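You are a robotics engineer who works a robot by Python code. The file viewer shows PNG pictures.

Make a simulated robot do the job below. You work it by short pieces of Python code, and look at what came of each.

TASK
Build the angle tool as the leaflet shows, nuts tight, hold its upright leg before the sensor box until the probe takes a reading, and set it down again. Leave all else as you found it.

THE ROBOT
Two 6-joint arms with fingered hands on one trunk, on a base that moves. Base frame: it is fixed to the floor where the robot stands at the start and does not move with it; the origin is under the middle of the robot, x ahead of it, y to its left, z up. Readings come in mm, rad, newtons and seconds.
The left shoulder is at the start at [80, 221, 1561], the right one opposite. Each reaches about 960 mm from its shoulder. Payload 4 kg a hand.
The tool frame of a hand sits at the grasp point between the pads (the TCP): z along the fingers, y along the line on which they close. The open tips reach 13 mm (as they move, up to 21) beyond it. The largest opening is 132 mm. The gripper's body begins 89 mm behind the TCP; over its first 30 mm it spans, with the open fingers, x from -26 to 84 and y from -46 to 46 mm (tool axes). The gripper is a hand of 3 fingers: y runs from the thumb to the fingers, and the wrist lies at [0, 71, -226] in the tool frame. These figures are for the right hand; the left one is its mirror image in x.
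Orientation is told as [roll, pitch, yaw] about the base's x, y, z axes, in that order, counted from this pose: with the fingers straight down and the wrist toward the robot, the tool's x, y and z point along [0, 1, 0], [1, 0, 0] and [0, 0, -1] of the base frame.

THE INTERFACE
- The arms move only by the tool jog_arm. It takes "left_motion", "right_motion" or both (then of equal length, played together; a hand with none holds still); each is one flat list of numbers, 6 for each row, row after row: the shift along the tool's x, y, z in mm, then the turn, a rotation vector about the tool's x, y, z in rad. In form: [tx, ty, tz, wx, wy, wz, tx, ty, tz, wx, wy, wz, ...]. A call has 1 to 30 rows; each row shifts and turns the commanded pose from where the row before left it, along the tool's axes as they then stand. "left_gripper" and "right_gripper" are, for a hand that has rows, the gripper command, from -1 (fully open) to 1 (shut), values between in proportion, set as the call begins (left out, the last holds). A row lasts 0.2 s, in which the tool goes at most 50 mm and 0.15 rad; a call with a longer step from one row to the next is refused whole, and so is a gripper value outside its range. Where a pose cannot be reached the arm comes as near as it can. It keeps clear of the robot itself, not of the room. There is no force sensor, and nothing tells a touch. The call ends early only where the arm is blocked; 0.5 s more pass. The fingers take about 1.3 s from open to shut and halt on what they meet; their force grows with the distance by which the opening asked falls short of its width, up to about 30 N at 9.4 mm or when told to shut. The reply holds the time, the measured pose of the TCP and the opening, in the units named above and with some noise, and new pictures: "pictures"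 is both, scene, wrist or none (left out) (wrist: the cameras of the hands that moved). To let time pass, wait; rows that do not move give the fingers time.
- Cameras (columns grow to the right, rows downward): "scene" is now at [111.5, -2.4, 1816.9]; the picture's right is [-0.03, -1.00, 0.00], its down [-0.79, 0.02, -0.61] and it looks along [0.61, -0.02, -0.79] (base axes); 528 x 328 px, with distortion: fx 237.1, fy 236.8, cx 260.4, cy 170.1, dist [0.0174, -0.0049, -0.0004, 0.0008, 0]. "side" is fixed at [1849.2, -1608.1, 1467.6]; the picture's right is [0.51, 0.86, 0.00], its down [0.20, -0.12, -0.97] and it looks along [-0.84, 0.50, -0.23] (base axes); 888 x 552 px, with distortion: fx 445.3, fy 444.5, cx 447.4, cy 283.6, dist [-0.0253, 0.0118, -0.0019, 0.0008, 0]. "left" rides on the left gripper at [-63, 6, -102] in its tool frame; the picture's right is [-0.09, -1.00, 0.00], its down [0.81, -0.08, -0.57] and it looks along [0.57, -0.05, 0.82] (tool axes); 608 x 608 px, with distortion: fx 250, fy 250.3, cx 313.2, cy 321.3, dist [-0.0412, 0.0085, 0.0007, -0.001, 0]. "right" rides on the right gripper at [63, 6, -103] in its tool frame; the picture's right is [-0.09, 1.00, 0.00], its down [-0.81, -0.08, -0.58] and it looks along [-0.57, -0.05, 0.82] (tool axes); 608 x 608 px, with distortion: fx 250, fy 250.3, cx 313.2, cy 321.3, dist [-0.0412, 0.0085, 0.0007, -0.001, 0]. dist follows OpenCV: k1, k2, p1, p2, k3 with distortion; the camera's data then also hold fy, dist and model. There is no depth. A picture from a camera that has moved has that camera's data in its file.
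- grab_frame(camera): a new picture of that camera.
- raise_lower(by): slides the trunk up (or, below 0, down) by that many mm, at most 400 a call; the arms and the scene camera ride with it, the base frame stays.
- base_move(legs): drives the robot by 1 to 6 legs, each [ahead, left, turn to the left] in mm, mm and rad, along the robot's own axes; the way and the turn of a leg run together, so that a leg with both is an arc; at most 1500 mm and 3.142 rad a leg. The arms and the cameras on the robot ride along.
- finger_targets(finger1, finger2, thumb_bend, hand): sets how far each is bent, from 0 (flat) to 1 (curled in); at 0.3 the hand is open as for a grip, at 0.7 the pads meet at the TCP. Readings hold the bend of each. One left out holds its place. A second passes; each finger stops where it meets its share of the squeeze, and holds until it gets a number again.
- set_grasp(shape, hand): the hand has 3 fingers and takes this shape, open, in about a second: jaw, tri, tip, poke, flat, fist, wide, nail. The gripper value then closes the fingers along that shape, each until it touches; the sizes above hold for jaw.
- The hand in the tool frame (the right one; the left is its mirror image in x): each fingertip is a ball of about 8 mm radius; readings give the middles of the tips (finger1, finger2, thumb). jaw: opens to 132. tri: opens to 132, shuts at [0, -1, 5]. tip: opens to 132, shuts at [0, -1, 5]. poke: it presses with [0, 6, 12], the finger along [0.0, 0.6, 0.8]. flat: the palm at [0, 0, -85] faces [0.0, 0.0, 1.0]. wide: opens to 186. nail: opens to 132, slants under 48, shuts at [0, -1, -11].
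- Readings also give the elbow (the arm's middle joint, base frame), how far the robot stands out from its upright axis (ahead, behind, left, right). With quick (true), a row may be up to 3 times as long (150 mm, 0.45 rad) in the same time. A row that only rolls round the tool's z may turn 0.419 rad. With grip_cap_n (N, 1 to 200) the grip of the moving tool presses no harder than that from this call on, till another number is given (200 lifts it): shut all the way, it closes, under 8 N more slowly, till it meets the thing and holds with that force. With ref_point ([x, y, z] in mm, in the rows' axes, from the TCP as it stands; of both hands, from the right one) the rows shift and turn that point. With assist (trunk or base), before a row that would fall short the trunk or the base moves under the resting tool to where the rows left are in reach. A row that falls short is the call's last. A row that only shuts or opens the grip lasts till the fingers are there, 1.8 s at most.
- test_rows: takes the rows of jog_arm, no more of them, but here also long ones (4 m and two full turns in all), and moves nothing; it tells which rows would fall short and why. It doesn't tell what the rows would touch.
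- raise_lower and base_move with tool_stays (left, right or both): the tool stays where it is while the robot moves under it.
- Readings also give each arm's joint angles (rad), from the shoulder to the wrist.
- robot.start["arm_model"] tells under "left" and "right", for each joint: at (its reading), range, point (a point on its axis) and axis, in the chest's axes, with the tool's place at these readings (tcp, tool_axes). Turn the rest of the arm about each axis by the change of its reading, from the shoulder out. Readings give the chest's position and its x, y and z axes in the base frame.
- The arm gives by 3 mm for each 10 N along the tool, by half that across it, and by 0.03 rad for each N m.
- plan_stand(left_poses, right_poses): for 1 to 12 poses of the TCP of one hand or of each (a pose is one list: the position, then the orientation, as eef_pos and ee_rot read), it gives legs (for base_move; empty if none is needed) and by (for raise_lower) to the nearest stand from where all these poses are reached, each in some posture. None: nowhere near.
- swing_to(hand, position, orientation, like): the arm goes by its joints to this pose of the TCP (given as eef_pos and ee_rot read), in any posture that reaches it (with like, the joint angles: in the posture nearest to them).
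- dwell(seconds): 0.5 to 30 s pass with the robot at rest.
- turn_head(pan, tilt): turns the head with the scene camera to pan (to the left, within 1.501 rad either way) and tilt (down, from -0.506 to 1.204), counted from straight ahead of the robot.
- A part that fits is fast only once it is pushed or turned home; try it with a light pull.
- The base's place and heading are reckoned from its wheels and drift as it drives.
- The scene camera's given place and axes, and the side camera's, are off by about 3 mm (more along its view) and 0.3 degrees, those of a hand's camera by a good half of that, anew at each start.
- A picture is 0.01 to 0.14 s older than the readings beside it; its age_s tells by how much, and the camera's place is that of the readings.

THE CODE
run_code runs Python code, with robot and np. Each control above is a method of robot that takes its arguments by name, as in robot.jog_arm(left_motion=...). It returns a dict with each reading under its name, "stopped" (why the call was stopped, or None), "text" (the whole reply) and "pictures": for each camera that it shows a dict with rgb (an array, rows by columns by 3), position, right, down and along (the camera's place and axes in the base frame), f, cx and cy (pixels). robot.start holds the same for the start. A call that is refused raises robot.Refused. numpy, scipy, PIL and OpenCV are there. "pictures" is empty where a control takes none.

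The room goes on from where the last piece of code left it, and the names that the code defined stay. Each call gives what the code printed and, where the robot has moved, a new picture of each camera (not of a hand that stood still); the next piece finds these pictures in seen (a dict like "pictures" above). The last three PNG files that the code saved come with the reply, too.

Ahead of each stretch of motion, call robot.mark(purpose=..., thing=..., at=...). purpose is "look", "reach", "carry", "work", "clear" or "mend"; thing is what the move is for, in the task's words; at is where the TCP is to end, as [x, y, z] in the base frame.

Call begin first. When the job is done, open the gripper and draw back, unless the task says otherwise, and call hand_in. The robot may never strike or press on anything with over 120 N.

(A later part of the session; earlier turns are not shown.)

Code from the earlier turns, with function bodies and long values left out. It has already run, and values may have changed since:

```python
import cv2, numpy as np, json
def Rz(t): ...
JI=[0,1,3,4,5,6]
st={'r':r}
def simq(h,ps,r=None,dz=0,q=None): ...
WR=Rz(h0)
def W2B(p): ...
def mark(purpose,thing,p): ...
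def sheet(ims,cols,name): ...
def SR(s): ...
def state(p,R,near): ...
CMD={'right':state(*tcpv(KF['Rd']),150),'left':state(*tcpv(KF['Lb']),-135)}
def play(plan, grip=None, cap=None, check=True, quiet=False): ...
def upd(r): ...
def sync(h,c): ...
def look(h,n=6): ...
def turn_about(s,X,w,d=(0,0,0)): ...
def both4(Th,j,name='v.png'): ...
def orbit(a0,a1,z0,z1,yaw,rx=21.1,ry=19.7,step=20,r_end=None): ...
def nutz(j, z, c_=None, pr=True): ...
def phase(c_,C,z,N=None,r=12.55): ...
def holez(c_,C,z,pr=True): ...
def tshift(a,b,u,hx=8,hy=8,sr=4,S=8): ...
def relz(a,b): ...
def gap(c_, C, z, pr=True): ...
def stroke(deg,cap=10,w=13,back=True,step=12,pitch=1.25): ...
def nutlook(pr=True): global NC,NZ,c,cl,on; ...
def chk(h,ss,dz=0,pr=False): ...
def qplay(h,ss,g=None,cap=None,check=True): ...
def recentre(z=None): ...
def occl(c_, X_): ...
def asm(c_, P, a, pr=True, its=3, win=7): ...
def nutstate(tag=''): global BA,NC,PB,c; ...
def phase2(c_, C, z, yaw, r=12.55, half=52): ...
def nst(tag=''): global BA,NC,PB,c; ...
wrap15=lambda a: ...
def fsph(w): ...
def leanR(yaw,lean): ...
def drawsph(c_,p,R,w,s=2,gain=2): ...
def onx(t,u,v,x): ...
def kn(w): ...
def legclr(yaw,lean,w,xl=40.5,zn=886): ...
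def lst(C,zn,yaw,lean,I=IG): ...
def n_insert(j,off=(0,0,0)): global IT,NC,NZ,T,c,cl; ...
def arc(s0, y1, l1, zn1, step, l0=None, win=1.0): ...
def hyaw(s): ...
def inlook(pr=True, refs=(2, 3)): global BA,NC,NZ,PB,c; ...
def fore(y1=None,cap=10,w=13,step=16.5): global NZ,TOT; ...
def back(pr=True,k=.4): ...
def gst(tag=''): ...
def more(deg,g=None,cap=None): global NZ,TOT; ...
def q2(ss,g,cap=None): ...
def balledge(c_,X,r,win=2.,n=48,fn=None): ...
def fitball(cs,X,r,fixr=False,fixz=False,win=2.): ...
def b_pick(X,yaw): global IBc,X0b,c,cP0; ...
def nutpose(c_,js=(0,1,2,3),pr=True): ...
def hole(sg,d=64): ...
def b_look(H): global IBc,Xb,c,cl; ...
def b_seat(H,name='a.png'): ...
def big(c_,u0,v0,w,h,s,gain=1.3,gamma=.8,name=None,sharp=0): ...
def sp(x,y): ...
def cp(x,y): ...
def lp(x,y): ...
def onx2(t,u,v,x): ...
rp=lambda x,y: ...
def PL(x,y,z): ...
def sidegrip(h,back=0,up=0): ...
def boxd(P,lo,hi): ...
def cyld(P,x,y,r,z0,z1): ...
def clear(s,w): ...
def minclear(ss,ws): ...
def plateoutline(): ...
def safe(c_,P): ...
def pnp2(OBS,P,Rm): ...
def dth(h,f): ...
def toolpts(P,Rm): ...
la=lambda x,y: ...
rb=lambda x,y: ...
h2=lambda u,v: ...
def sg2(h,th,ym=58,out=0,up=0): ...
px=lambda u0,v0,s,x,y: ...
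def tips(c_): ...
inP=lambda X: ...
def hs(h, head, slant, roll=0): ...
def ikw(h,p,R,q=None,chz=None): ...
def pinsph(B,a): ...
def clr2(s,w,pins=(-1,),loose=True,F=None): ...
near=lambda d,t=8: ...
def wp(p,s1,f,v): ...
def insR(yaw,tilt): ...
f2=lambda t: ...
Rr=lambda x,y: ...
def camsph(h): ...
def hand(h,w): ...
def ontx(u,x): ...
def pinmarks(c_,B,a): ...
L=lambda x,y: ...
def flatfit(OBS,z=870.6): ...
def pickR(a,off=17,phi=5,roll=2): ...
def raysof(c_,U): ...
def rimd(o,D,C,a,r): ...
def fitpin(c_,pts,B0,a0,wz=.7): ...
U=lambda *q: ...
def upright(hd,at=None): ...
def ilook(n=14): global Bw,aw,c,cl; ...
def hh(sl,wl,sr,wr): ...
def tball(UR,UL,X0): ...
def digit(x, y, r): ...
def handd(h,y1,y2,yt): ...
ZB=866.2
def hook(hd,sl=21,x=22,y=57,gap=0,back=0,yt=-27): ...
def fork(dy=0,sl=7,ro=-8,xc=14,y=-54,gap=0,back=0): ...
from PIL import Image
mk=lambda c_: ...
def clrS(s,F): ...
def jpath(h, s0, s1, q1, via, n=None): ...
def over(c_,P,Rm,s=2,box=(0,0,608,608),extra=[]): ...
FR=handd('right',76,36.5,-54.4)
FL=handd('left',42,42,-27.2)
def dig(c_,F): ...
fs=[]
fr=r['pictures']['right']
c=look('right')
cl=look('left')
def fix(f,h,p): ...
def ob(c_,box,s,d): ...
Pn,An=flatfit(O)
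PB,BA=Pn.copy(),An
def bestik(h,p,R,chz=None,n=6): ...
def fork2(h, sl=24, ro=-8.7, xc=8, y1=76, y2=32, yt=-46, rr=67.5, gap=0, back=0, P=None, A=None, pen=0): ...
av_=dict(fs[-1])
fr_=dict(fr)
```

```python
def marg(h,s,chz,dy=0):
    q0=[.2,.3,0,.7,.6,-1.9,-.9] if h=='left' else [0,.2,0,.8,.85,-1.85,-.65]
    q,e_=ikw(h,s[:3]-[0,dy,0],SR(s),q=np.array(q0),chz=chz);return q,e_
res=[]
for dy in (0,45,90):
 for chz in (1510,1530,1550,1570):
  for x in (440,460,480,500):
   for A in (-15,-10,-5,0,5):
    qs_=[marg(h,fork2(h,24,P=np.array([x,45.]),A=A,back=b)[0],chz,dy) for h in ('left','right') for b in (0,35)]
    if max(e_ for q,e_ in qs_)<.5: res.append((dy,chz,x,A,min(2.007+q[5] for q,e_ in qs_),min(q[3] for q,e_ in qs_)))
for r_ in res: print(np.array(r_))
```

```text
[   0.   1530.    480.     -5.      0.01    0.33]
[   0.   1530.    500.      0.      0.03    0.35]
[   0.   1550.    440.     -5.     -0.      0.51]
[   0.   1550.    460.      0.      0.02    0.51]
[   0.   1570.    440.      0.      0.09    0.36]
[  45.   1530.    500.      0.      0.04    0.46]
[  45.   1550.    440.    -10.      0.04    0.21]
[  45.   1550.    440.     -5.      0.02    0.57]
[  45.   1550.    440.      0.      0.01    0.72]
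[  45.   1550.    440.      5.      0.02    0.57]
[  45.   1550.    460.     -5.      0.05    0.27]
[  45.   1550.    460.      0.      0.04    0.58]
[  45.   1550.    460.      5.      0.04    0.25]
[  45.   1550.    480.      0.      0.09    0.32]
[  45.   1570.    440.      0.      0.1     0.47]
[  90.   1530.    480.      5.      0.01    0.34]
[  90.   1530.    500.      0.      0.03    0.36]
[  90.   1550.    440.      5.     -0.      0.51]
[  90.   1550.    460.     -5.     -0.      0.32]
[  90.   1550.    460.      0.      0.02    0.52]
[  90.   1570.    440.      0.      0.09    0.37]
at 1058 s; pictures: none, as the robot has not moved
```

```python
def fork2(h,sl=23,ro=-8.7,toe=10,xc=8,y1=84,y2=34,yt=-42,rr=69.5,gap=0,back=0,P=None,A=None):
    # slanted fork; tips about rr from the axis, links under the plate's end
    P=PB if P is None else P;A=BA if A is None else A;sg=1 if h=='left' else -1;R=hs(h,-(90-toe)*sg,sl,ro);F=handd(h,y1,y2,yt);Q=F[:,:3]@R.T+[xc,0,0]
    oy=max(np.sqrt(rr**2-Q[a,0]**2)-sg*Q[a,1] for a in (21,42))*sg;Q[:,1]+=oy;tops=[];cx=[]
    for a in (21,42):
        t=np.linspace(0,13,80);D_=np.array([np.interp(t,np.arange(14),v) for v in np.c_[Q,F[:,3]][a:a+14].T]).T
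        e=np.hypot(np.maximum(np.abs(D_[:,1])-79.6,0),np.maximum(np.maximum(-53.6-D_[:,0],D_[:,0]-71.2),0));z=np.where(e<D_[:,3],D_[:,2]+np.sqrt(np.maximum(D_[:,3]**2-e**2,0)),-99);tops.append(z.max());cx.append(D_[z.argmax(),0])
    oz=ZB-gap-np.mean(tops);Rw=Rz(np.radians(A));p=np.r_[P[:2],0]+Rw@(np.array([xc,oy,oz])-back*R[:,2])
    return state(p,Rw@R,0),dict(tops=np.round(np.array(tops)-np.mean(tops),1),cx=np.round(cx,1),tips=(Q[[0,21,42]]+[0,0,oz]).round(1).tolist()),F
for toe in (6,10,14):
  for ro,xc,y2,yt in ((-7,8,34,-42),(-7,10,32,-42),(-8,12,30,-44)):
    s,inf,F=fork2('right',23,ro,toe,xc,84,y2,yt);print(toe,ro,xc,inf,near(clrS(s,F),9))
for toe in (6,10,14):
 for chz in (1523,1545):
  for x in (465,485):
   for A in (-3,3):
    qs_=[marg(h,fork2(h,23,-7,toe,10,P=np.array([x,48.]),A=A,back=b)[0],chz) for h in ('left','right') for b in (0,35)]
    print(toe,chz,x,A,max(e_ for q,e_ in qs_),[round(2.007+q[5],2) for q,e_ in qs_],[q[3].round(2).item() for q,e_ in qs_])
```

```text
6 -7 8 {'tops': array([-3.2,  3.2]), 'cx': array([ 53.6, -45.2]), 'tips': [[92.6, -64.3, 876.4], [44.9, -71.1, 848.9], [-31.4, -62.0, 851.4]]} {'plate': -2.6, 'leg': 6.7, 'base': 3.2, 'board': 8.5}
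6 -7 10 {'tops': array([-3.4,  3.4]), 'cx': array([ 53.4, -43. ]), 'tips': [[94.6, -65.3, 877.0], [45.0, -71.9, 849.2], [-29.4, -63.0, 851.9]]} {'plate': -2.8, 'leg': 6.5, 'base': 3.5, 'board': 8.5}
6 -8 12 {'tops': array([-2.4,  2.4]), 'cx': array([ 54.6, -42.2]), 'tips': [[96.3, -64.5, 878.4], [45.1, -71.5, 849.7], [-29.3, -63.0, 851.1]]} {'plate': -1.9, 'leg': 5.4, 'base': 3.1}
10 -7 8 {'tops': array([-5.1,  5.1]), 'cx': array([ 48.8, -46.2]), 'tips': [[92.8, -73.3, 878.0], [44.8, -76.7, 850.4], [-30.7, -62.3, 852.9]]} {'plate': -4.3, 'base': 4.0, 'board': 8.3}
10 -7 10 {'tops': array([-5.2,  5.2]), 'cx': array([ 48.5, -44. ]), 'tips': [[94.8, -74.3, 878.5], [44.8, -77.4, 850.7], [-28.7, -63.3, 853.4]]} {'plate': -4.4, 'base': 4.3, 'board': 8.4}
10 -8 12 {'tops': array([-4.3,  4.3]), 'cx': array([ 49.5, -43.2]), 'tips': [[96.5, -73.6, 880.0], [45.0, -76.9, 851.2], [-28.7, -63.3, 852.7]]} {'plate': -3.6, 'base': 3.9}
14 -7 8 {'tops': array([-6.8,  6.8]), 'cx': array([ 45. , -47.4]), 'tips': [[92.6, -82.3, 879.4], [44.5, -82.4, 851.8], [-29.9, -62.8, 854.3]]} {'plate': -5.8, 'base': 4.8, 'board': 8.1}
14 -7 10 {'tops': array([-6.8,  6.8]), 'cx': array([ 44.8, -44.8]), 'tips': [[94.6, -83.2, 879.8], [44.6, -82.9, 852.1], [-27.9, -63.7, 854.7]]} {'plate': -5.9, 'base': 5.0, 'board': 8.2}
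14 -8 12 {'tops': array([-6.,  6.]), 'cx': array([ 45.3, -44. ]), 'tips': [[96.4, -82.7, 881.4], [44.8, -82.4, 852.6], [-27.8, -63.7, 854.1]]} {'plate': -5.2, 'base': 4.7, 'board': 8.8}
6 1523 465 -3 40.1 [np.float64(-0.0), np.float64(-0.0), np.float64(0.12), np.float64(0.02)] [0.78, 0.84, 0.98, 1.07]
6 1523 465 3 40.4 [np.float64(-0.0), np.float64(-0.0), np.float64(0.08), np.float64(-0.0)] [0.91, 0.97, 0.85, 0.94]
6 1523 485 -3 27.4 [np.float64(-0.0), np.float64(-0.0), np.float64(0.13), np.float64(0.04)] [0.65, 0.72, 0.9, 1.0]
6 1523 485 3 31.2 [np.float64(-0.0), np.float64(-0.0), np.float64(0.11), np.float64(0.01)] [0.82, 0.89, 0.74, 0.85]
6 1545 465 -3 8.5 [np.float64(0.07), np.float64(-0.0), np.float64(0.18), np.float64(0.08)] [0.55, 0.65, 0.83, 0.94]
6 1545 465 3 15.1 [np.float64(0.04), np.float64(-0.0), np.float64(0.16), np.float64(0.06)] [0.74, 0.82, 0.66, 0.79]
6 1545 485 -3 0.4 [np.float64(0.2), np.float64(0.04), np.float64(0.2), np.float64(0.1)] [0.21, 0.47, 0.72, 0.85]
6 1545 485 3 3.8 [np.float64(0.09), np.float64(-0.0), np.float64(0.21), np.float64(0.1)] [0.62, 0.72, 0.49, 0.66]
10 1523 465 -3 40.9 [np.float64(-0.0), np.float64(-0.0), np.float64(0.15), np.float64(0.05)] [0.85, 0.92, 1.05, 1.14]
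10 1523 465 3 38.0 [np.float64(-0.0), np.float64(-0.0), np.float64(0.1), np.float64(0.01)] [0.97, 1.04, 0.93, 1.02]
10 1523 485 -3 30.4 [np.float64(-0.0), np.float64(-0.0), np.float64(0.16), np.float64(0.06)] [0.75, 0.82, 0.97, 1.07]
10 1523 485 3 29.8 [np.float64(-0.0), np.float64(-0.0), np.float64(0.12), np.float64(0.02)] [0.89, 0.96, 0.83, 0.94]
10 1545 465 -3 13.4 [np.float64(0.05), np.float64(-0.0), np.float64(0.2), np.float64(0.1)] [0.67, 0.75, 0.91, 1.01]
10 1545 465 3 15.1 [np.float64(0.05), np.float64(-0.0), np.float64(0.17), np.float64(0.07)] [0.82, 0.9, 0.76, 0.88]
10 1545 485 -3 0.0 [np.float64(0.11), np.float64(-0.0), np.float64(0.22), np.float64(0.12)] [0.5, 0.62, 0.82, 0.93]
10 1545 485 3 5.8 [np.float64(0.08), np.float64(-0.0), np.float64(0.2), np.float64(0.09)] [0.72, 0.81, 0.64, 0.78]
14 1523 465 -3 39.5 [np.float64(-0.0), np.float64(-0.0), np.float64(0.18), np.float64(0.08)] [0.92, 0.99, 1.11, 1.2]
14 1523 465 3 34.0 [np.float64(-0.0), np.float64(-0.0), np.float64(0.13), np.float64(0.03)] [1.03, 1.1, 1.0, 1.09]
14 1523 485 -3 30.4 [np.float64(-0.0), np.float64(-0.0), np.float64(0.19), np.float64(0.09)] [0.83, 0.9, 1.04, 1.13]
14 1523 485 3 26.4 [np.float64(0.01), np.float64(-0.0), np.float64(0.14), np.float64(0.04)] [0.96, 1.03, 0.91, 1.01]
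14 1545 465 -3 14.9 [np.float64(0.04), np.float64(-0.0), np.float64(0.23), np.float64(0.13)] [0.75, 0.83, 0.97, 1.08]
14 1545 465 3 13.1 [np.float64(0.05), np.float64(-0.0), np.float64(0.19), np.float64(0.09)] [0.89, 0.97, 0.85, 0.96]
14 1545 485 -3 3.9 [np.float64(0.09), np.float64(-0.0), np.float64(0.24), np.float64(0.14)] [0.63, 0.73, 0.89, 1.01]
14 1545 485 3 4.8 [np.float64(0.08), np.float64(-0.0), np.float64(0.21), np.float64(0.1)] [0.8, 0.89, 0.75, 0.87]
at 1058 s; pictures: none, as the robot has not moved
```

```python
sync('right',c);sync('left',cl)
PT_=np.array([490,48.,870.7]);dA=24.
def rigid(s,f,dz,extra=None):
    s=s.copy()
    s=turn_about(s,PB,[0,0,np.radians(dA*f)],d=(PT_-PB)*f+[0,0,dz]);return s
sR_=CMD['right'].copy();sL_=CMD['left'].copy();sL1=sL_.copy();sL1[:3]+=PL(-6,-6,0)-PL(0,0,0)
print(near(clrS(sL1,FL),12))
def Rslant(s,a):
    X=s[:3]+SR(s)@[0,0,-18];u=np.cross([0,0,1],SR(s)[:,2]);return turn_about(s,X,u/np.linalg.norm(u)*np.radians(a))
PB0_,BA0_=PB.copy(),BA
for f in (0,.5,1):
  for a in (0,3):
    s=rigid(Rslant(sR_,a*f),f,0);P_=s[:3]+FR[:,:3]@SR(s).T
    print(f,a,'R',s[:3],ikw('right',s[:3],SR(s)),ikw('right',s[:3]+[0,0,13],SR(s)),'board',(boxd(P_,np.array([447,-290,820.]),np.array([657,-53,836.]))-FR[:,3]).min().round(1))
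  s=rigid(sL1,f,0);print('   L',s[:3],ikw('left',s[:3],SR(s)),ikw('left',s[:3]+[0,0,21],SR(s)))
```

```text
{'plate': 1.5, 'base': 4.0}
0 0 R [483.11 -10.45 860.37] (array([ 0.04, -0.01,  0.  ,  0.83,  1.4 , -1.56, -0.8 ]), np.float64(0.0)) (array([ 0.04, -0.06,  0.  ,  0.93,  1.4 , -1.57, -0.74]), np.float64(0.0)) board 9.9
0 3 R [483.11 -10.45 860.37] (array([ 0.04, -0.01,  0.  ,  0.83,  1.4 , -1.56, -0.8 ]), np.float64(0.0)) (array([ 0.04, -0.06,  0.  ,  0.93,  1.4 , -1.57, -0.74]), np.float64(0.0)) board 9.9
   L [552.85  83.53 882.33] (array([ 0.09,  0.33,  0.  ,  0.9 ,  0.46, -1.46, -2.11]), np.float64(0.0)) (array([ 0.09,  0.29,  0.  ,  1.02,  0.46, -1.54, -2.08]), np.float64(0.0))
0.5 0 R [488.4  -11.01 860.37] (array([ 0.07,  0.17,  0.  ,  0.58,  1.23, -1.71, -0.9 ]), np.float64(0.0)) (array([ 0.07,  0.11,  0.  ,  0.73,  1.24, -1.73, -0.82]), np.float64(0.0)) board -2.5
0.5 3 R [488.39 -11.04 859.91] (array([ 0.07,  0.15,  0.  ,  0.65,  1.22, -1.7 , -0.85]), np.float64(0.0)) (array([ 0.07,  0.09,  0.  ,  0.78,  1.23, -1.73, -0.78]), np.float64(0.0)) board 2.9
   L [537.08  95.42 882.33] (array([ 0.15,  0.16,  0.  ,  1.14,  0.49, -1.46, -1.96]), np.float64(0.0)) (array([ 0.15,  0.13,  0.  ,  1.23,  0.49, -1.52, -1.92]), np.float64(0.0))
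1 0 R [494.04  -9.09 860.37] (array([ 0.05,  0.3 ,  0.  ,  0.45,  1.06, -1.83, -0.96]), np.float64(16.1)) (array([ 0.05,  0.46,  0.  ,  0.15,  1.04, -1.75, -1.09]), np.float64(1.9)) board -2.5
1 3 R [494.02  -9.18 859.44] (array([ 0.05,  0.34,  0.  ,  0.38,  1.04, -1.78, -0.96]), np.float64(4.2)) (array([ 0.05,  0.3 ,  0.  ,  0.49,  1.06, -1.82, -0.9 ]), np.float64(0.0)) board 5.7
   L [519.52 105.13 882.33] (array([ 0.2 , -0.  ,  0.  ,  1.33,  0.51, -1.42, -1.81]), np.float64(0.0)) (array([ 0.2 , -0.02,  0.  ,  1.41,  0.5 , -1.47, -1.77]), np.float64(0.0))
at 1058 s; pictures: none, as the robot has not moved
```

```python
for x in (476,482):
  PT_=np.array([x,48.,870.7])
  for a in (3,5):
    s=rigid(Rslant(sR_,a),1,0);P_=s[:3]+FR[:,:3]@SR(s).T
    print(x,a,'R',s[:3],ikw('right',s[:3],SR(s)),'board',(boxd(P_,np.array([447,-290,820.]),np.array([657,-53,836.]))-FR[:,3]).min().round(1),near(clrS(Rslant(sR_,a),FR),6))
for toe,ro,xc,y2,yt in ((0,-7,8,32,-46),(0,-6.5,8,34,-45),(3,-8,9,33,-45)):
    s,inf,F=fork2('right',23,ro,toe,xc,82,y2,yt);print(toe,ro,xc,inf,near(clrS(s,F),9))
for sl in (23,27):
 for chz in (1540,1555):
  for x in (470,480,490):
   for A in (-4,0,4):
    qs_=[marg(h,fork2(h,sl,-7,1,8,P=np.array([x,48.]),A=A,back=b)[0],chz,48) for h in ('left','right') for b in (0,35)]
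    print(sl,chz,x,A,max(e_ for q,e_ in qs_),np.array([round(2.007+q[5],2) for q,e_ in qs_]),[q[3].round(2).item() for q,e_ in qs_])
```

```text
476 3 R [480.02  -9.18 859.44] (array([ 0.05,  0.32,  0.  ,  0.39,  1.04, -1.78, -0.97]), np.float64(0.0)) board 5.7 {'plate': 0.5, 'leg': -1.9, 'spacer': 4.1, 'base': -2.0}
476 5 R [480.    -9.27 858.82] (array([ 0.05,  0.26,  0.  ,  0.53,  1.04, -1.79, -0.88]), np.float64(0.0)) board 9.7 {'plate': 0.1, 'leg': -2.2, 'spacer': 4.3, 'base': -2.7}
482 3 R [486.02  -9.18 859.44] (array([ 0.05,  0.42,  0.  ,  0.21,  1.03, -1.73, -1.04]), np.float64(0.1)) board 5.7 {'plate': 0.5, 'leg': -1.9, 'spacer': 4.1, 'base': -2.0}
482 5 R [486.    -9.27 858.82] (array([ 0.05,  0.3 ,  0.  ,  0.47,  1.03, -1.78, -0.9 ]), np.float64(0.0)) board 9.7 {'plate': 0.1, 'leg': -2.2, 'spacer': 4.3, 'base': -2.7}
0 -7 8 {'tops': array([-0.1,  0.1]), 'cx': array([ 58.3, -46.3]), 'tips': [[89.5, -48.7, 872.8], [42.8, -60.3, 845.3], [-36.1, -59.4, 847.5]]} {'plate': 0.2, 'leg': 3.2, 'base': 2.1, 'board': 8.3}
0 -6.5 8 {'tops': array([-0.6,  0.6]), 'cx': array([ 59.4, -45.6]), 'tips': [[89.7, -49.7, 872.4], [44.7, -61.1, 845.4], [-35.1, -60.0, 848.2]]} {'plate': -0.1, 'leg': 2.9, 'base': 2.2, 'board': 8.1}
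3 -8 9 {'tops': array([-0.5,  0.5]), 'cx': array([ 57.8, -45.4]), 'tips': [[90.8, -55.7, 875.6], [45.1, -65.3, 847.5], [-33.7, -60.8, 848.4]]} {'plate': 0.1, 'leg': 3.8, 'base': 2.3}
23 1540 470 -4 2.2 [ 0.12  0.02  0.09 -0.  ] [0.44, 0.58, 0.74, 0.84]
23 1540 470 0 3.0 [ 0.09 -0.    0.09 -0.  ] [0.62, 0.72, 0.62, 0.72]
23 1540 470 4 4.1 [ 0.08 -0.    0.13  0.02] [0.74, 0.83, 0.44, 0.58]
23 1540 480 -4 0.7 [0.22 0.05 0.11 0.01] [0.2, 0.47, 0.68, 0.79]
23 1540 480 0 0.0 [0.12 0.01 0.12 0.02] [0.53, 0.66, 0.53, 0.66]
23 1540 480 4 0.8 [ 0.1  -0.    0.23  0.06] [0.68, 0.78, 0.19, 0.47]
23 1540 490 -4 7.4 [0.35 0.14 0.13 0.03] [0.03, 0.26, 0.61, 0.73]
23 1540 490 0 0.0 [0.16 0.04 0.16 0.05] [0.41, 0.58, 0.41, 0.58]
23 1540 490 4 64.4 [0.12 0.02 0.19 0.14] [0.61, 0.72, 0.26, 0.27]
23 1555 470 -4 70.1 [0.21 0.19 0.16 0.06] [0.26, 0.21, 0.59, 0.71]
23 1555 470 0 0.0 [0.2  0.07 0.2  0.08] [0.38, 0.56, 0.38, 0.57]
23 1555 470 4 67.9 [0.15 0.05 0.21 0.18] [0.58, 0.71, 0.26, 0.23]
23 1555 480 -4 39.9 [0.3  0.16 0.19 0.08] [0.03, 0.26, 0.5, 0.65]
23 1555 480 0 3.5 [0.24 0.11 0.22 0.11] [0.26, 0.46, 0.33, 0.46]
23 1555 480 4 37.4 [0.18 0.07 0.3  0.16] [0.49, 0.64, 0.03, 0.26]
23 1555 490 -4 23.9 [0.29 0.16 0.24 0.1 ] [0.03, 0.23, 0.35, 0.57]
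23 1555 490 0 11.4 [0.34 0.21 0.19 0.21] [0.03, 0.21, 0.36, 0.23]
23 1555 490 4 24.0 [0.23 0.1  0.3  0.12] [0.35, 0.57, 0.03, 0.41]
27 1540 470 -4 7.2 [ 0.08 -0.    0.08 -0.  ] [0.63, 0.74, 0.85, 0.94]
27 1540 470 0 9.1 [ 0.07 -0.    0.08 -0.  ] [0.75, 0.85, 0.75, 0.85]
27 1540 470 4 7.5 [ 0.08 -0.    0.08 -0.  ] [0.85, 0.94, 0.63, 0.74]
27 1540 480 -4 1.8 [ 0.11 -0.    0.1  -0.  ] [0.54, 0.67, 0.79, 0.9]
27 1540 480 0 4.3 [ 0.09 -0.    0.09 -0.  ] [0.69, 0.8, 0.68, 0.8]
27 1540 480 4 3.8 [ 0.09 -0.    0.11  0.01] [0.79, 0.9, 0.54, 0.67]
27 1540 490 -4 0.0 [0.15 0.03 0.11 0.01] [0.42, 0.59, 0.74, 0.85]
27 1540 490 0 0.0 [0.11 0.01 0.12 0.01] [0.61, 0.74, 0.61, 0.74]
27 1540 490 4 0.0 [ 0.1  -0.    0.16  0.03] [0.74, 0.85, 0.41, 0.59]
27 1555 470 -4 0.0 [0.18 0.06 0.14 0.04] [0.41, 0.59, 0.72, 0.84]
27 1555 470 0 0.0 [0.14 0.03 0.15 0.04] [0.6, 0.73, 0.6, 0.73]
27 1555 470 4 0.0 [0.13 0.03 0.19 0.06] [0.72, 0.84, 0.4, 0.59]
27 1555 480 -4 2.4 [0.23 0.09 0.16 0.05] [0.28, 0.49, 0.66, 0.79]
27 1555 480 0 0.0 [0.17 0.06 0.18 0.06] [0.51, 0.66, 0.5, 0.67]
27 1555 480 4 2.7 [0.15 0.05 0.24 0.1 ] [0.66, 0.79, 0.27, 0.49]
27 1555 490 -4 14.6 [0.19 0.16 0.18 0.07] [0.35, 0.32, 0.58, 0.73]
27 1555 490 0 0.0 [0.22 0.08 0.23 0.09] [0.36, 0.59, 0.36, 0.59]
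27 1555 490 4 13.1 [0.18 0.06 0.19 0.16] [0.58, 0.73, 0.36, 0.32]
at 1058 s; pictures: none, as the robot has not moved
```

```python
def fork3(h,sl=42,ro=7.5,toe=0,xc=2,y1=34,y2=70,yt=-40,rr=74.5,gap=0,back=0,P=None,A=None):
    # rolled-over fork: finger1 and thumb under the plate's end, finger2 beside the free edge
    P=PB if P is None else P;A=BA if A is None else A;sg=1 if h=='left' else -1;R=hs(h,-(90-toe)*sg,sl,180+ro);F=handd(h,y1,y2,yt);Q=F[:,:3]@R.T+[xc,0,0]
    oy=max(np.sqrt((rr-dr)**2-Q[a,0]**2)-sg*Q[a,1] for a,dr in ((0,1),(42,0)))*sg;Q[:,1]+=oy;tops=[];cx=[]
    for a,r_ in ((0,8.1),(42,9.)):
        t=np.linspace(0,13,120);D_=np.array([np.interp(t,np.arange(14),v) for v in Q[a:a+14].T]).T
        e=np.hypot(np.maximum(np.abs(D_[:,1])-79.6,0),np.maximum(np.maximum(-53.6-D_[:,0],D_[:,0]-71.2),0));z=np.where(e<r_,D_[:,2]+np.sqrt(np.maximum(r_**2-e**2,0)),-99);tops.append(z.max());cx.append(D_[z.argmax(),0])
    oz=ZB-gap-np.mean(tops);Rw=Rz(np.radians(A));p=np.r_[P[:2],0]+Rw@(np.array([xc,oy,oz])-back*R[:,2])
    return state(p,Rw@R,0),dict(tops=np.round(np.array(tops)-np.mean(tops),1),cx=np.round(cx,1),tips=(Q[[0,21,42]]+[0,0,oz]).round(1).tolist()),F
def allik(h,s,chz=None,N=30):
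    rng=np.random.default_rng(1);o=[]
    for i in range(N):
        q0=np.array([rng.uniform(-1,1),rng.uniform(-.5,.8),0,rng.uniform(.5,1.8),rng.uniform(-2,2),rng.uniform(-1.8,1.8),rng.uniform(-2.8,2.8)]);q,e_=ikw(h,s[:3],SR(s),q=q0,chz=chz)
        if e_<1 and not any(np.abs(q-k).max()<.1 for k in o): o.append(q)
    return o
for sl in (36,42,48):
  for h in ('right','left'):
    s,inf,F=fork3(h,sl,gap=2.5);print(sl,h,inf,near(clrS(s,F),12));print('    ',allik(h,s,N=14))
```

```text
36 right {'tops': array([ 0.3, -0.3]), 'cx': array([-49.6,  52.4]), 'tips': [[-34.9, -64.7, 840.7], [-67.4, -48.0, 863.8], [40.1, -63.4, 842.5]]} {'plate': 0.4, 'leg': 7.2, 'base': 3.5, 'board': 5.5}
     [array([-0.4 , -0.37,  0.  ,  1.54,  2.53,  0.18,  1.88]), array([-0.4 , -0.37,  0.  ,  1.54, -0.61, -0.18, -1.26])]
36 left {'tops': array([ 0.3, -0.3]), 'cx': array([-49.6,  52.4]), 'tips': [[-34.9, 64.7, 840.7], [-67.4, 48.0, 863.8], [40.1, 63.4, 842.5]]} {'plate': 0.4, 'leg': 7.2, 'base': 3.5}
     [array([ 0.19,  0.18,  0.  ,  0.99,  1.12, -1.2 ,  2.53]), array([ 0.18,  0.17,  0.  ,  0.99, -2.02,  1.2 , -0.61])]
42 right {'tops': array([ 0.4, -0.4]), 'cx': array([-50.4,  53. ]), 'tips': [[-34.9, -64.7, 837.0], [-67.4, -45.6, 858.2], [40.1, -63.2, 838.7]]} {'plate': 0.0, 'leg': 6.4, 'base': 1.5, 'bench': 8.7, 'board': 3.6}
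     [array([-0.45, -0.36,  0.  ,  1.58,  2.54,  0.33,  1.83]), array([-0.45, -0.36,  0.  ,  1.58, -0.6 , -0.33, -1.32])]
42 left {'tops': array([ 0.4, -0.4]), 'cx': array([-50.4,  53. ]), 'tips': [[-34.9, 64.7, 837.0], [-67.4, 45.6, 858.2], [40.1, 63.2, 838.7]]} {'plate': 0.0, 'leg': 6.4, 'base': 1.5, 'bench': 8.7}
     [array([ 0.15,  0.12,  0.  ,  1.11,  1.04, -1.14,  2.56]), array([ 0.15,  0.12,  0.  ,  1.11, -2.1 ,  1.14, -0.58])]
48 right {'tops': array([ 0.6, -0.6]), 'cx': array([-51.4,  53.7]), 'tips': [[-34.9, -64.7, 832.4], [-67.4, -43.5, 851.5], [40.1, -63.0, 833.9]]} {'plate': -0.4, 'leg': 5.6, 'base': 0.8, 'bench': 4.1, 'board': 1.0}
     [array([-0.5 , -0.33,  0.  ,  1.6 ,  2.54,  0.47,  1.78]), array([-0.5 , -0.33,  0.  ,  1.6 , -0.6 , -0.47, -1.36])]
48 left {'tops': array([ 0.6, -0.6]), 'cx': array([-51.4,  53.7]), 'tips': [[-34.9, 64.7, 832.4], [-67.4, 43.5, 851.5], [40.1, 63.0, 833.9]]} {'plate': -0.4, 'leg': 5.6, 'base': 0.8, 'bench': 4.1}
     [array([ 0.11,  0.08,  0.  ,  1.2 ,  0.95, -1.08,  2.59]), array([ 0.11,  0.08,  0.  ,  1.2 , -2.19,  1.08, -0.55])]
at 1058 s; pictures: none, as the robot has not moved
```

```python
def thin(F):
    F=F.copy();F[0:14,3]=8.1;F[21:35,3]=8.1;F[42:56,3]=9.;t=np.linspace(0,13,50)
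    return np.vstack([F]+[np.array([np.interp(t,np.arange(14),v) for v in F[a:a+14].T]).T for a in (0,21,42)])
for sl in (38,41):
 for toe,ro,xc,y1,y2,yt,rr in ((0,7.5,2,28,69,-42,74.5),(-3,6,3,29,69,-42,74.5),(-3,8,3,29,69,-42,74.5),(-3,5,3,29,69,-42,73),(0,8,0,26,66,-42,73),(0,8,0,26,66,-38,73)):
    s,inf,F=fork3('right',sl,ro,toe,xc,y1,y2,yt,rr,gap=2.8);print(sl,toe,ro,xc,y1,yt,rr,inf,near(clrS(s,thin(F)),9))
```

```text
38 0 7.5 2 28 -42 74.5 {'tops': array([-0.,  0.]), 'cx': array([-45.1,  53.3]), 'tips': [[-28.9, -67.6, 841.0], [-66.4, -49.6, 864.0], [42.1, -65.9, 843.2]]} {'plate': 2.4, 'leg': 8.1, 'base': 3.5, 'board': 6.3}
38 -3 6 3 29 -42 74.5 {'tops': array([-3.6,  3.6]), 'cx': array([-43.2,  56.7]), 'tips': [[-28.6, -67.7, 838.8], [-66.8, -52.4, 860.9], [43.0, -61.2, 842.3]]} {'plate': -0.4, 'leg': 4.0, 'base': 2.2, 'board': 7.7}
38 -3 8 3 29 -42 74.5 {'tops': array([-1.4,  1.4]), 'cx': array([-43.6,  56.1]), 'tips': [[-29.0, -67.6, 840.1], [-66.1, -51.4, 863.3], [42.9, -62.6, 841.7]]} {'plate': 1.3, 'leg': 5.4, 'base': 3.0, 'board': 6.3}
38 -3 5 3 29 -42 73 {'tops': array([-4.7,  4.7]), 'cx': array([-43.5,  57.3]), 'tips': [[-28.5, -66.3, 836.9], [-67.1, -51.4, 858.5], [43.0, -59.0, 841.4]]} {'plate': -1.3, 'leg': 3.0, 'base': 0.1, 'bench': 8.5, 'board': 8.0}
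38 0 8 0 26 -42 73 {'tops': array([ 0.5, -0.5]), 'cx': array([-46.6,  51.5]), 'tips': [[-29.0, -65.9, 839.8], [-65.3, -47.8, 862.9], [40.0, -64.4, 841.7]]} {'plate': 2.0, 'base': 1.6, 'board': 6.0}
38 0 8 0 26 -38 73 {'tops': array([ 0.3, -0.3]), 'cx': array([-46.6,  49.1]), 'tips': [[-29.0, -65.9, 839.6], [-65.3, -47.8, 862.7], [36.0, -64.1, 841.9]]} {'plate': 2.1, 'base': 1.4, 'board': 6.8}
41 0 7.5 2 28 -42 74.5 {'tops': array([ 0., -0.]), 'cx': array([-45.6,  53.5]), 'tips': [[-28.9, -67.6, 839.3], [-66.4, -48.5, 861.3], [42.1, -65.8, 841.4]]} {'plate': 2.3, 'leg': 7.9, 'base': 2.5, 'board': 5.4}
41 -3 6 3 29 -42 74.5 {'tops': array([-3.9,  3.9]), 'cx': array([-43.5,  57. ]), 'tips': [[-28.6, -67.7, 836.9], [-66.8, -51.3, 858.1], [43.0, -61.0, 840.3]]} {'plate': -0.6, 'leg': 3.6, 'base': 1.4, 'bench': 8.5, 'board': 6.8}
41 -3 8 3 29 -42 74.5 {'tops': array([-1.6,  1.6]), 'cx': array([-44.1,  56.4]), 'tips': [[-28.9, -67.6, 838.4], [-66.2, -50.2, 860.5], [42.9, -62.5, 839.9]]} {'plate': 1.2, 'leg': 5.1, 'base': 2.0, 'board': 5.5}
41 -3 5 3 29 -42 73 {'tops': array([-5.,  5.]), 'cx': array([-43.8,  57.7]), 'tips': [[-28.4, -66.5, 835.1], [-67.1, -50.5, 855.8], [43.0, -59.0, 839.4]]} {'plate': -1.5, 'leg': 2.7, 'base': -0.3, 'bench': 6.7, 'board': 7.2}
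41 0 8 0 26 -42 73 {'tops': array([ 0.6, -0.6]), 'cx': array([-47.3,  51.8]), 'tips': [[-29.0, -65.9, 838.0], [-65.3, -46.7, 860.1], [40.0, -64.3, 839.8]]} {'plate': 1.8, 'base': 0.5, 'board': 5.1}
41 0 8 0 26 -38 73 {'tops': array([ 0.4, -0.4]), 'cx': array([-47.3,  49.4]), 'tips': [[-29.0, -65.9, 837.7], [-65.3, -46.7, 859.9], [36.0, -63.9, 840.0]]} {'plate': 2.0, 'base': 0.4, 'board': 5.9}
at 1058 s; pictures: none, as the robot has not moved
```

```python
BOARD=(np.array([447,-290,820.]),np.array([657,-53,836.]))
def camclr(h,s):
    F=camsph(h);P_=s[:3]+F[:,:3]@SR(s).T;return round((P_[:,2]-820.3-F[:,3]).min(),1),round((boxd(P_,*BOARD)-F[:,3]).min(),1)
for sl in (27,30,33):
 for toe,ro,xc,y1,y2,yt,rr in ((0,7.5,1,28,67,-42,70),(-2,9,1,29,68,-42,70),(-2,9,1,29,68,-42,71.5)):
    s,inf,F=fork3('right',sl,ro,toe,xc,y1,y2,yt,rr,gap=2.8);print(sl,toe,ro,rr,inf,near(clrS(s,thin(F)),9),camclr('right',s))
for chz in (1523,1480,1440):
  for sl in (30,33):
    print(chz,sl,[ikw('right',s[:3],SR(s),q=np.array([-.4,-.37,0,1.54,-.6,-.18,-1.26]),chz=chz)[0][JI] for s in [fork3('right',sl,9,-2,back=b)[0] for b in (0,45)]],[ikw('left',s[:3],SR(s),q=np.array([.19,.18,0,.99,1.12,-1.2,2.53]),chz=chz)[0][JI] for s in [fork3('left',sl,9,-2,back=b)[0] for b in (0,45)]])
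```

```text
27 0 7.5 70 {'tops': array([ 0., -0.]), 'cx': array([-46.6,  52.5]), 'tips': [[-29.9, -62.2, 843.0], [-65.4, -49.1, 868.7], [41.1, -60.9, 845.5]]} {'plate': 2.7, 'base': 2.4, 'bench': 4.9, 'board': 7.8} (np.float64(4.9), np.float64(13.4))
27 -2 9 70 {'tops': array([ 0.7, -0.7]), 'cx': array([-46.7,  53.6]), 'tips': [[-31.2, -61.6, 843.2], [-66.4, -49.2, 869.8], [40.8, -58.7, 843.9]]} {'plate': 2.1, 'leg': 8.6, 'base': 2.4, 'bench': 4.4, 'board': 6.8} (np.float64(4.4), np.float64(10.5))
27 -2 9 71.5 {'tops': array([ 0.6, -0.6]), 'cx': array([-46.3,  53.1]), 'tips': [[-31.2, -63.2, 844.1], [-66.4, -50.9, 870.6], [40.8, -60.4, 844.7]]} {'plate': 2.2, 'leg': 8.8, 'base': 3.9, 'bench': 5.3, 'board': 7.1} (np.float64(5.3), np.float64(11.4))
30 0 7.5 70 {'tops': array([ 0.1, -0.1]), 'cx': array([-47. ,  52.7]), 'tips': [[-29.9, -62.2, 841.5], [-65.4, -47.7, 866.5], [41.1, -60.8, 843.9]]} {'plate': 2.6, 'leg': 8.8, 'base': 1.0, 'board': 7.2} (np.float64(9.9), np.float64(14.6))
30 -2 9 70 {'tops': array([ 0.7, -0.7]), 'cx': array([-47. ,  53.8]), 'tips': [[-31.2, -61.6, 841.6], [-66.4, -47.9, 867.4], [40.8, -58.7, 842.2]]} {'plate': 2.1, 'leg': 8.3, 'base': 1.1, 'board': 6.3} (np.float64(9.3), np.float64(11.8))
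30 -2 9 71.5 {'tops': array([ 0.6, -0.6]), 'cx': array([-46.6,  53.3]), 'tips': [[-31.2, -63.2, 842.6], [-66.4, -49.6, 868.4], [40.8, -60.4, 843.2]]} {'plate': 2.1, 'leg': 8.5, 'base': 2.7, 'board': 6.5} (np.float64(10.3), np.float64(12.8))
33 0 7.5 70 {'tops': array([ 0.1, -0.1]), 'cx': array([-47.5,  52.9]), 'tips': [[-29.9, -62.2, 839.8], [-65.4, -46.4, 864.0], [41.1, -60.7, 842.1]]} {'plate': 2.4, 'leg': 8.6, 'base': -0.4, 'board': 6.5} (np.float64(14.7), np.float64(16.4))
33 -2 9 70 {'tops': array([ 0.6, -0.6]), 'cx': array([-47.5,  54. ]), 'tips': [[-31.1, -61.6, 839.8], [-66.5, -46.6, 864.8], [40.8, -58.7, 840.5]]} {'plate': 2.0, 'leg': 8.0, 'base': -0.4, 'board': 5.6} (np.float64(14.1), np.float64(13.6))
33 -2 9 71.5 {'tops': array([ 0.6, -0.6]), 'cx': array([-46.9,  53.7]), 'tips': [[-31.1, -63.2, 840.9], [-66.5, -48.2, 865.9], [40.8, -60.3, 841.6]]} {'plate': 2.1, 'leg': 8.3, 'base': 1.4, 'board': 5.9} (np.float64(15.2), np.float64(14.8))
1523 30 [array([-0.32, -0.37,  1.51,  0.5 , -0.07, -2.33]), array([-0.14, -0.46,  1.64,  1.04, -0.21, -2.95])] [array([ 0.21,  0.25,  0.86,  1.16, -1.27,  2.52]), array([ 0.27,  0.29,  0.87,  1.13, -1.35,  2.55])]
1523 33 [array([-0.34, -0.37,  1.54, -0.09, -0.12, -1.77]), array([-0.19, -0.46,  1.68,  0.64, -0.21, -2.56])] [array([ 0.19,  0.21,  0.94,  1.13, -1.25,  2.54]), array([ 0.26,  0.25,  0.96,  1.09, -1.33,  2.57])]
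1480 30 [array([-0.32, -0.43,  1.69,  0.18, -0.18, -2.01]), array([-0.14, -0.51,  1.8 ,  0.7 , -0.29, -2.59])] [array([ 0.21,  0.17,  1.11,  1.12, -1.34,  2.68]), array([ 0.27,  0.22,  1.1 ,  1.1 , -1.42,  2.7 ])]
1480 33 [array([-0.34, -0.43,  1.71, -0.04, -0.24, -1.82]), array([-0.19, -0.51,  1.84,  0.42, -0.32, -2.34])] [array([ 0.19,  0.15,  1.16,  1.08, -1.32,  2.69]), array([ 0.26,  0.19,  1.18,  1.06, -1.4 ,  2.72])]
1440 30 [array([-0.32, -0.47,  1.83,  0.11, -0.29, -1.94]), array([-0.15, -0.54,  1.95,  0.52, -0.38, -2.41])] [array([ 0.21,  0.13,  1.28,  1.1 , -1.4 ,  2.8 ]), array([ 0.27,  0.19,  1.27,  1.09, -1.48,  2.82])]
1440 33 [array([-0.34, -0.46,  1.86, -0.03, -0.35, -1.83]), array([-0.19, -0.54,  1.97,  0.32, -0.42, -2.23])] [array([ 0.19,  0.11,  1.33,  1.06, -1.38,  2.81]), array([ 0.26,  0.17,  1.33,  1.05, -1.47,  2.83])]
at 1058 s; pictures: none, as the robot has not moved
```

```python
KW=dict(sl=30,ro=8.5,toe=-2,xc=1,y1=29,y2=68,yt=-42,rr=71)
LEAF=(np.array([745,165,820.]),np.array([900,600,1130.]))
def allclr(h,s,F,t=14):
    o=clrS(s,F);P_=s[:3]+F[:,:3]@SR(s).T;o['leaf']=round(float((boxd(P_,*LEAF)-F[:,3]).min()),1);return near(o,t)
DZ=55
pre={h:fork3(h,gap=2.8,back=48,**KW)[0] for h in CMD}
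q1={'right':ikw('right',pre['right'][:3]+[0,0,DZ],SR(pre['right']),q=np.array([-.14,-.5,0,1.8,.7,-.3,-2.6]))[0],'left':ikw('left',pre['left'][:3]+[0,0,DZ],SR(pre['left']),q=np.array([.27,.22,0,1.1,1.1,-1.42,2.7]))[0]}
print(q1,pre)
s0=CMD['right'].copy();R=SR(s0);a=s0[:3]+R@[0,5,-22];b=s0[:3]+R@[0,6,-52]
e=pre['right'][:3]+[0,0,DZ]
pR=jpath('right',s0,pre['right']+[0,0,DZ,0,0,0],q1['right'],[(a,0,12),(b,0,18),(b+[-8,-22,55],.06,28),([455,-75,975],.35,30),([462,-62,965],.8,30),(e,1,15)])
s0=CMD['left'].copy();u=np.array([np.cos(np.radians(70)),np.sin(np.radians(70)),0]);e=pre['left'][:3]+[0,0,DZ]
pLh=jpath('left',s0,pre['left']+[0,0,DZ,0,0,0],q1['left'],[(s0[:3]+u*40,0,14),(s0[:3]+u*62+[-10,0,35],.03,25),([545,190,975],.25,30),([535,180,975],.7,30),(e,1,15)])
print(len(pR),len(pLh))
for h,pp,F in (('right',pR,FR),('left',pLh,FL)):
    res=simq(h,[(W2B(s[:3]),WR@SR(s)) for s in pp])
    for i,(s,(q,e_)) in enumerate(zip(pp,res)): print(h[0],i,s[:3].round(0),q[JI],round(e_,1),allclr(h,s,F))
```

```text
{'right': array([-0.15, -0.52,  0.  ,  1.82,  0.67, -0.29, -2.57]), 'left': array([ 0.28,  0.21,  0.  ,  1.13,  1.1 , -1.43,  2.71])} {'right': array([458.89, -52.53, 875.69, 159.03,  57.74, -20.51]), 'left': array([550.81, 137.08, 875.69, 173.69, -56.85,  23.87])}
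28 41
r 0 [482. -13. 861.] [ 0.05 -0.02  0.84  1.4  -1.56 -0.8 ] 0.0 {'plate': 0.7, 'leg': -0.7, 'nut': 11.8, 'spacer': 5.6, 'base': 0.1, 'bench': 13.5, 'board': 9.9}
r 1 [478. -21. 862.] [ 0.08 -0.03  0.85  1.37 -1.59 -0.8 ] 0.0 {'plate': -0.0, 'leg': 1.7, 'spacer': 11.7, 'base': 4.6, 'board': 10.7}
r 2 [472. -33. 863.] [ 0.13 -0.05  0.88  1.34 -1.62 -0.8 ] 0.0 {'plate': -0.1, 'leg': 5.1, 'board': 10.9}
r 3 [464. -46. 865.] [ 0.19 -0.07  0.91  1.3  -1.67 -0.8 ] 0.0 {'plate': -0.4, 'board': 13.1}
r 4 [457. -59. 876.] [ 0.25 -0.12  1.02  1.26 -1.71 -0.79] 0.0 {'plate': 7.6}
r 5 [452. -69. 899.] [ 0.29 -0.19  1.18  1.22 -1.75 -0.78] 0.0 {}
r 6 [450. -76. 918.] [ 0.32 -0.23  1.3   1.18 -1.76 -0.81] 0.0 {}
r 7 [450. -77. 930.] [ 0.32 -0.26  1.38  1.14 -1.73 -0.88] 0.0 {}
r 8 [451. -77. 939.] [ 0.32 -0.29  1.44  1.1  -1.68 -0.97] 0.0 {}
r 9 [452. -76. 948.] [ 0.31 -0.31  1.5   1.07 -1.64 -1.05] 0.0 {}
r 10 [453. -76. 957.] [ 0.3  -0.32  1.56  1.03 -1.6  -1.14] 0.0 {}
r 11 [454. -75. 966.] [ 0.29 -0.34  1.61  1.   -1.55 -1.23] 0.0 {}
r 12 [455. -75. 972.] [ 0.28 -0.35  1.65  0.97 -1.5  -1.31] 0.0 {}
r 13 [456. -74. 974.] [ 0.27 -0.36  1.68  0.94 -1.45 -1.41] 0.0 {}
r 14 [456. -72. 973.] [ 0.26 -0.36  1.69  0.91 -1.38 -1.51] 0.0 {}
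r 15 [457. -71. 972.] [ 0.24 -0.37  1.71  0.89 -1.32 -1.61] 0.0 {}
r 16 [458. -70. 971.] [ 0.23 -0.38  1.73  0.87 -1.25 -1.71] 0.0 {}
r 17 [459. -68. 970.] [ 0.21 -0.39  1.75  0.85 -1.18 -1.81] 0.0 {}
r 18 [459. -67. 969.] [ 0.19 -0.4   1.77  0.83 -1.11 -1.9 ] 0.0 {}
r 19 [460. -66. 968.] [ 0.17 -0.41  1.79  0.81 -1.03 -1.99] 0.0 {}
r 20 [461. -64. 967.] [ 0.14 -0.42  1.82  0.79 -0.95 -2.08] 0.0 {}
r 21 [461. -63. 966.] [ 0.11 -0.44  1.84  0.77 -0.87 -2.17] 0.0 {}
r 22 [462. -61. 962.] [ 0.07 -0.45  1.85  0.76 -0.78 -2.26] 0.0 {}
r 23 [461. -59. 955.] [ 0.03 -0.47  1.85  0.75 -0.67 -2.35] 0.0 {}
r 24 [460. -57. 947.] [-0.02 -0.49  1.85  0.74 -0.55 -2.44] 0.0 {}
r 25 [460. -55. 939.] [-0.08 -0.5   1.84  0.72 -0.43 -2.52] 0.0 {}
r 26 [459. -53. 933.] [-0.13 -0.51  1.83  0.69 -0.33 -2.56] 0.0 {}
r 27 [459. -53. 931.] [-0.15 -0.52  1.82  0.67 -0.29 -2.57] 0.0 {}
l 0 [562.  90. 882.] [ 0.1   0.36  0.84  0.46 -1.45 -2.13] 0.0 {'plate': 1.5, 'leg': 11.2, 'base': 12.8}
l 1 [566.  99. 882.] [ 0.12  0.38  0.81  0.45 -1.45 -2.15] 0.0 {'plate': 1.5, 'leg': 12.2}
l 2 [570. 112. 882.] [ 0.14  0.41  0.77  0.45 -1.45 -2.18] 0.0 {'plate': 9.0, 'leg': 13.8}
l 3 [573. 125. 889.] [ 0.17  0.4   0.8   0.44 -1.48 -2.17] 0.0 {}
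l 4 [573. 137. 905.] [ 0.21  0.36  0.92  0.44 -1.55 -2.09] 0.0 {}
l 5 [570. 147. 919.] [ 0.24  0.3   1.05  0.45 -1.63 -1.98] 0.0 {}
l 6 [567. 153. 928.] [ 0.27  0.24  1.15  0.46 -1.68 -1.85] 0.0 {}
l 7 [564. 159. 935.] [ 0.3   0.19  1.24  0.48 -1.72 -1.72] 0.0 {}
l 8 [560. 165. 943.] [ 0.33  0.14  1.33  0.49 -1.76 -1.58] 0.0 {}
l 9 [557. 170. 950.] [ 0.35  0.09  1.41  0.51 -1.79 -1.44] 0.0 {}
l 10 [553. 176. 958.] [ 0.37  0.05  1.49  0.53 -1.83 -1.3 ] 0.0 {}
l 11 [550. 182. 965.] [ 0.39  0.    1.56  0.55 -1.86 -1.16] 0.0 {}
l 12 [547. 187. 971.] [ 0.41 -0.03  1.63  0.57 -1.89 -1.01] 0.0 {}
l 13 [545. 189. 975.] [ 0.41 -0.07  1.68  0.59 -1.9  -0.85] 0.0 {}
l 14 [544. 189. 975.] [ 0.4  -0.1   1.73  0.62 -1.9  -0.69] 0.0 {}
l 15 [543. 188. 975.] [ 0.39 -0.13  1.77  0.64 -1.89 -0.53] 0.0 {}
l 16 [543. 188. 975.] [ 0.37 -0.15  1.8   0.67 -1.89 -0.36] 0.0 {}
l 17 [542. 187. 975.] [ 0.35 -0.17  1.83  0.69 -1.88 -0.19] 0.0 {}
l 18 [541. 186. 975.] [ 0.33 -0.18  1.86  0.72 -1.86 -0.01] 0.0 {}
l 19 [541. 186. 975.] [ 0.31 -0.19  1.88  0.74 -1.85  0.16] 0.0 {}
l 20 [540. 185. 975.] [ 0.28 -0.19  1.9   0.76 -1.84  0.33] 0.0 {}
l 21 [540. 185. 975.] [ 0.26 -0.18  1.91  0.78 -1.82  0.5 ] 0.0 {}
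l 22 [539. 184. 975.] [ 0.24 -0.18  1.92  0.8  -1.8   0.67] 0.0 {}
l 23 [538. 183. 975.] [ 0.23 -0.16  1.92  0.82 -1.79  0.83] 0.0 {}
l 24 [538. 183. 975.] [ 0.21 -0.15  1.91  0.84 -1.78  0.99] 0.0 {}
l 25 [537. 182. 975.] [ 0.2  -0.13  1.9   0.86 -1.76  1.15] 0.0 {}
l 26 [536. 181. 975.] [ 0.2  -0.11  1.89  0.87 -1.75  1.3 ] 0.0 {}
l 27 [536. 181. 975.] [ 0.2  -0.08  1.87  0.89 -1.74  1.44] 0.0 {}
l 28 [535. 180. 975.] [ 0.2  -0.06  1.84  0.91 -1.72  1.58] 0.0 {}
l 29 [536. 177. 972.] [ 0.2  -0.03  1.8   0.92 -1.7   1.71] 0.0 {}
l 30 [537. 173. 968.] [ 0.2  -0.    1.75  0.93 -1.68  1.84] 0.0 {}
l 31 [539. 169. 964.] [ 0.2   0.02  1.7   0.95 -1.65  1.96] 0.0 {}
l 32 [540. 165. 960.] [ 0.21  0.05  1.64  0.96 -1.62  2.07] 0.0 {}
l 33 [542. 161. 956.] [ 0.21  0.08  1.58  0.98 -1.59  2.17] 0.0 {}
l 34 [543. 157. 951.] [ 0.22  0.1   1.51  1.   -1.57  2.27] 0.0 {}
l 35 [545. 153. 947.] [ 0.23  0.12  1.44  1.01 -1.54  2.37] 0.0 {}
l 36 [546. 149. 943.] [ 0.24  0.15  1.37  1.03 -1.51  2.46] 0.0 {}
l 37 [548. 145. 939.] [ 0.25  0.17  1.3   1.06 -1.49  2.55] 0.0 {}
l 38 [549. 141. 935.] [ 0.26  0.19  1.22  1.08 -1.46  2.63] 0.0 {}
l 39 [550. 138. 932.] [ 0.27  0.21  1.15  1.1  -1.44  2.69] 0.0 {}
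l 40 [551. 137. 931.] [ 0.28  0.21  1.13  1.1  -1.43  2.71] 0.0 {}
at 1058 s; pictures: none, as the robot has not moved
```

```python
s0=CMD['right'].copy();R=SR(s0);a=s0[:3]+R@[0,5,-22];b=s0[:3]+R@[0,6,-54];a[2]=s0[2]-.5;b[2]=s0[2]+.5
e=pre['right'][:3]+[0,0,DZ]
pR=jpath('right',s0,pre['right']+[0,0,DZ,0,0,0],q1['right'],[(a,0,12),(b,0,18),(b+[-8,-22,55],.06,28),([455,-75,965],.35,30),([462,-62,958],.8,30),(e,1,15)])
print([allclr('right',s,FR,6) for s in pR])
mark('mend','angle tool',e)
play({'right':pR,'left':pLh})
print(st['r']['left_joint angles'],st['r']['right_joint angles'],st['r']['chest position'])
```

```text
[{'plate': 1.1, 'leg': -0.7, 'spacer': 5.6, 'base': -0.3}, {'plate': 1.3, 'leg': 1.7, 'base': 3.8}, {'plate': 2.4, 'leg': 5.3}, {'plate': 3.5}, {}, {}, {}, {}, {}, {}, {}, {}, {}, {}, {}, {}, {}, {}, {}, {}, {}, {}, {}, {}, {}, {}, {}, {}]
right t 1067.5 cmd [458.89 -52.53 930.69 159.03  57.74 -20.51] read-cmd [ 2.75 -0.41 -1.99  0.2  -0.01  0.33] w 116.0 tips [[11.5, 77.3, 3.7], [-12.2, 36.5, 5.4], [0.4, -54.4, 3.5]]
left t 1067.5 cmd [550.81 137.08 930.69 173.69 -56.85  23.87] read-cmd [-1.09  1.91  1.31  0.    0.06  0.14] w 55.2 tips [[-12.5, 42.0, 4.5], [11.6, 41.9, 6.3], [-0.1, -27.5, 4.5]]
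[0.279, 0.202, 0.0, 1.15, 1.103, -1.44, 2.707] [-0.147, -0.515, 0.0, 1.813, 0.719, -0.29, -2.625] [-122.7, -1131.0, 1526.4]
at 1068 s; pictures: scene, right, left, side
```

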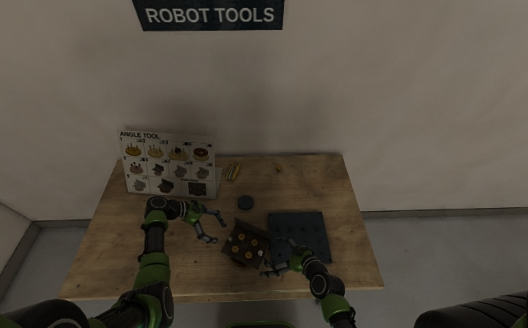

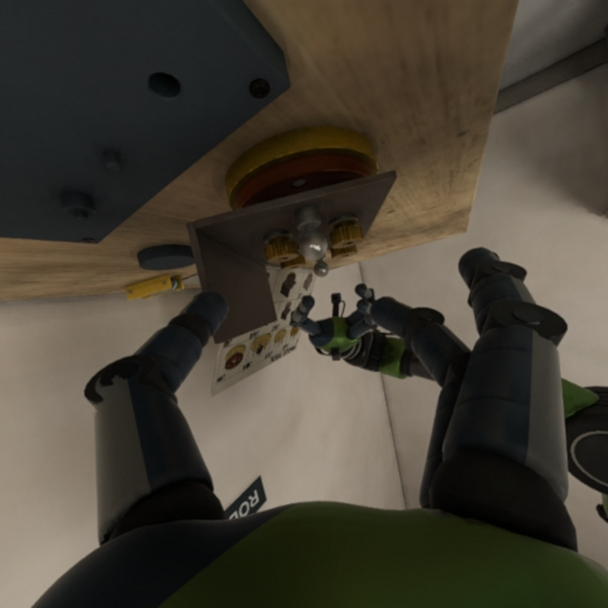

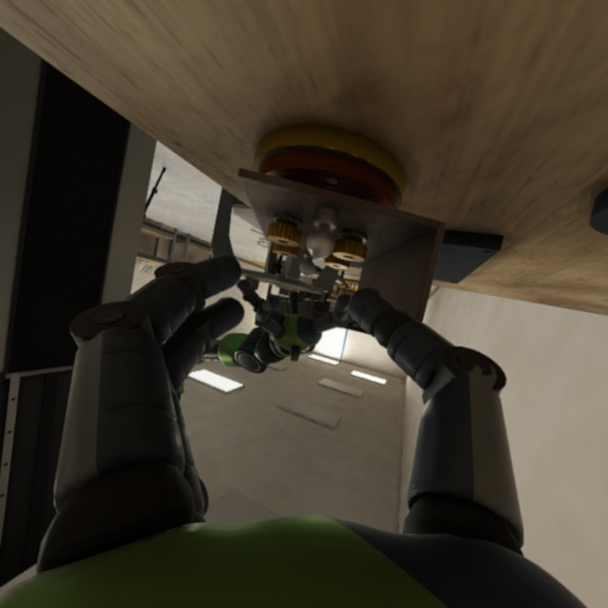

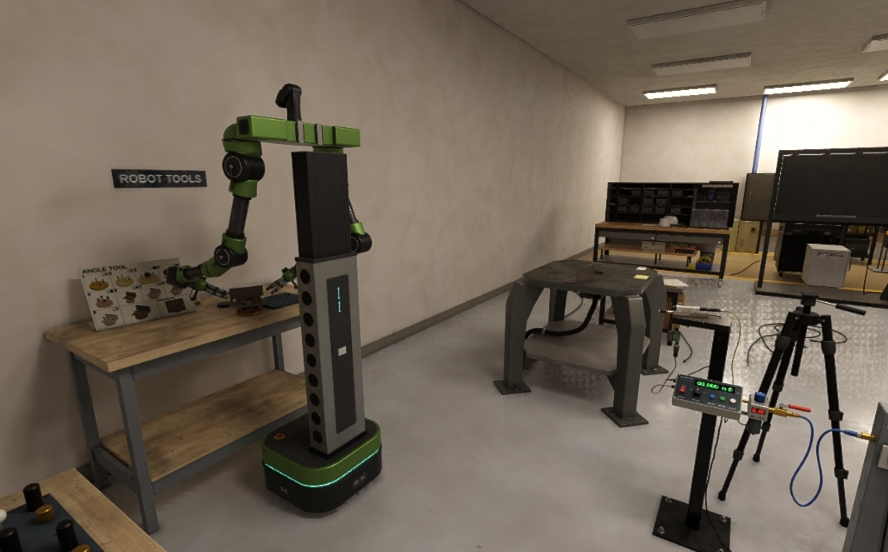

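```python
for h in ('right','left'): upd(robot.finger_targets(finger1=.575,finger2=.335,thumb_bend=.505,hand=h))
print(st['r']['right_fingertips'],st['r']['left_fingertips'])
c=look('right');cl=look('left');tips(c);tips(cl)
Rm=Rz(np.radians(BA))
Image.fromarray(over(c,PB,Rm,5,(150,100,290,260))).save('a.png');Image.fromarray(over(cl,PB,Rm,5,(200,100,280,260))).save('b.png')
```

```text
[[11.6, 28.9, 6.4], [-12.3, 69.0, 5.0], [-0.4, -41.7, 4.7]] [[-12.3, 30.6, 4.3], [12.0, 67.4, 6.3], [0.6, -42.0, 3.7]]
loc n 55 err [0.06 0.15] sd [0.39 0.28 0.34 1.35 0.98 1.38]
vis right [460.09 -52.53 929.01] [-59.6   -7.44 152.25] d [-0.44  0.55 -0.4   0.86  0.33  1.24]
loc n 188 err [0.06 0.17] sd [0.13 0.09 0.13 0.58 0.37 0.46]
vis left [550.25 137.35 932.91] [ 59.59  -7.33 156.29] d [-1.73 -0.57 -0.78 -0.85 -0.51  0.36]
right [ 1.19 -0.   -1.68  0.1  -0.03  0.41] [0.57, 0.33, 0.5]
   [ -28.2  -102.59  918.89]
   [-64.82 -90.49 945.23]
   [  43.37 -100.34  920.85]
left [-0.56  0.28  2.23 -0.15  0.17  0.07] [0.57, 0.34, 0.5]
   [-31.57 105.07 923.4 ]
   [-64.97  89.78 947.88]
   [ 42.07 101.82 925.47]
at 1070 s; pictures: scene, right, side, a.png, b.png
```

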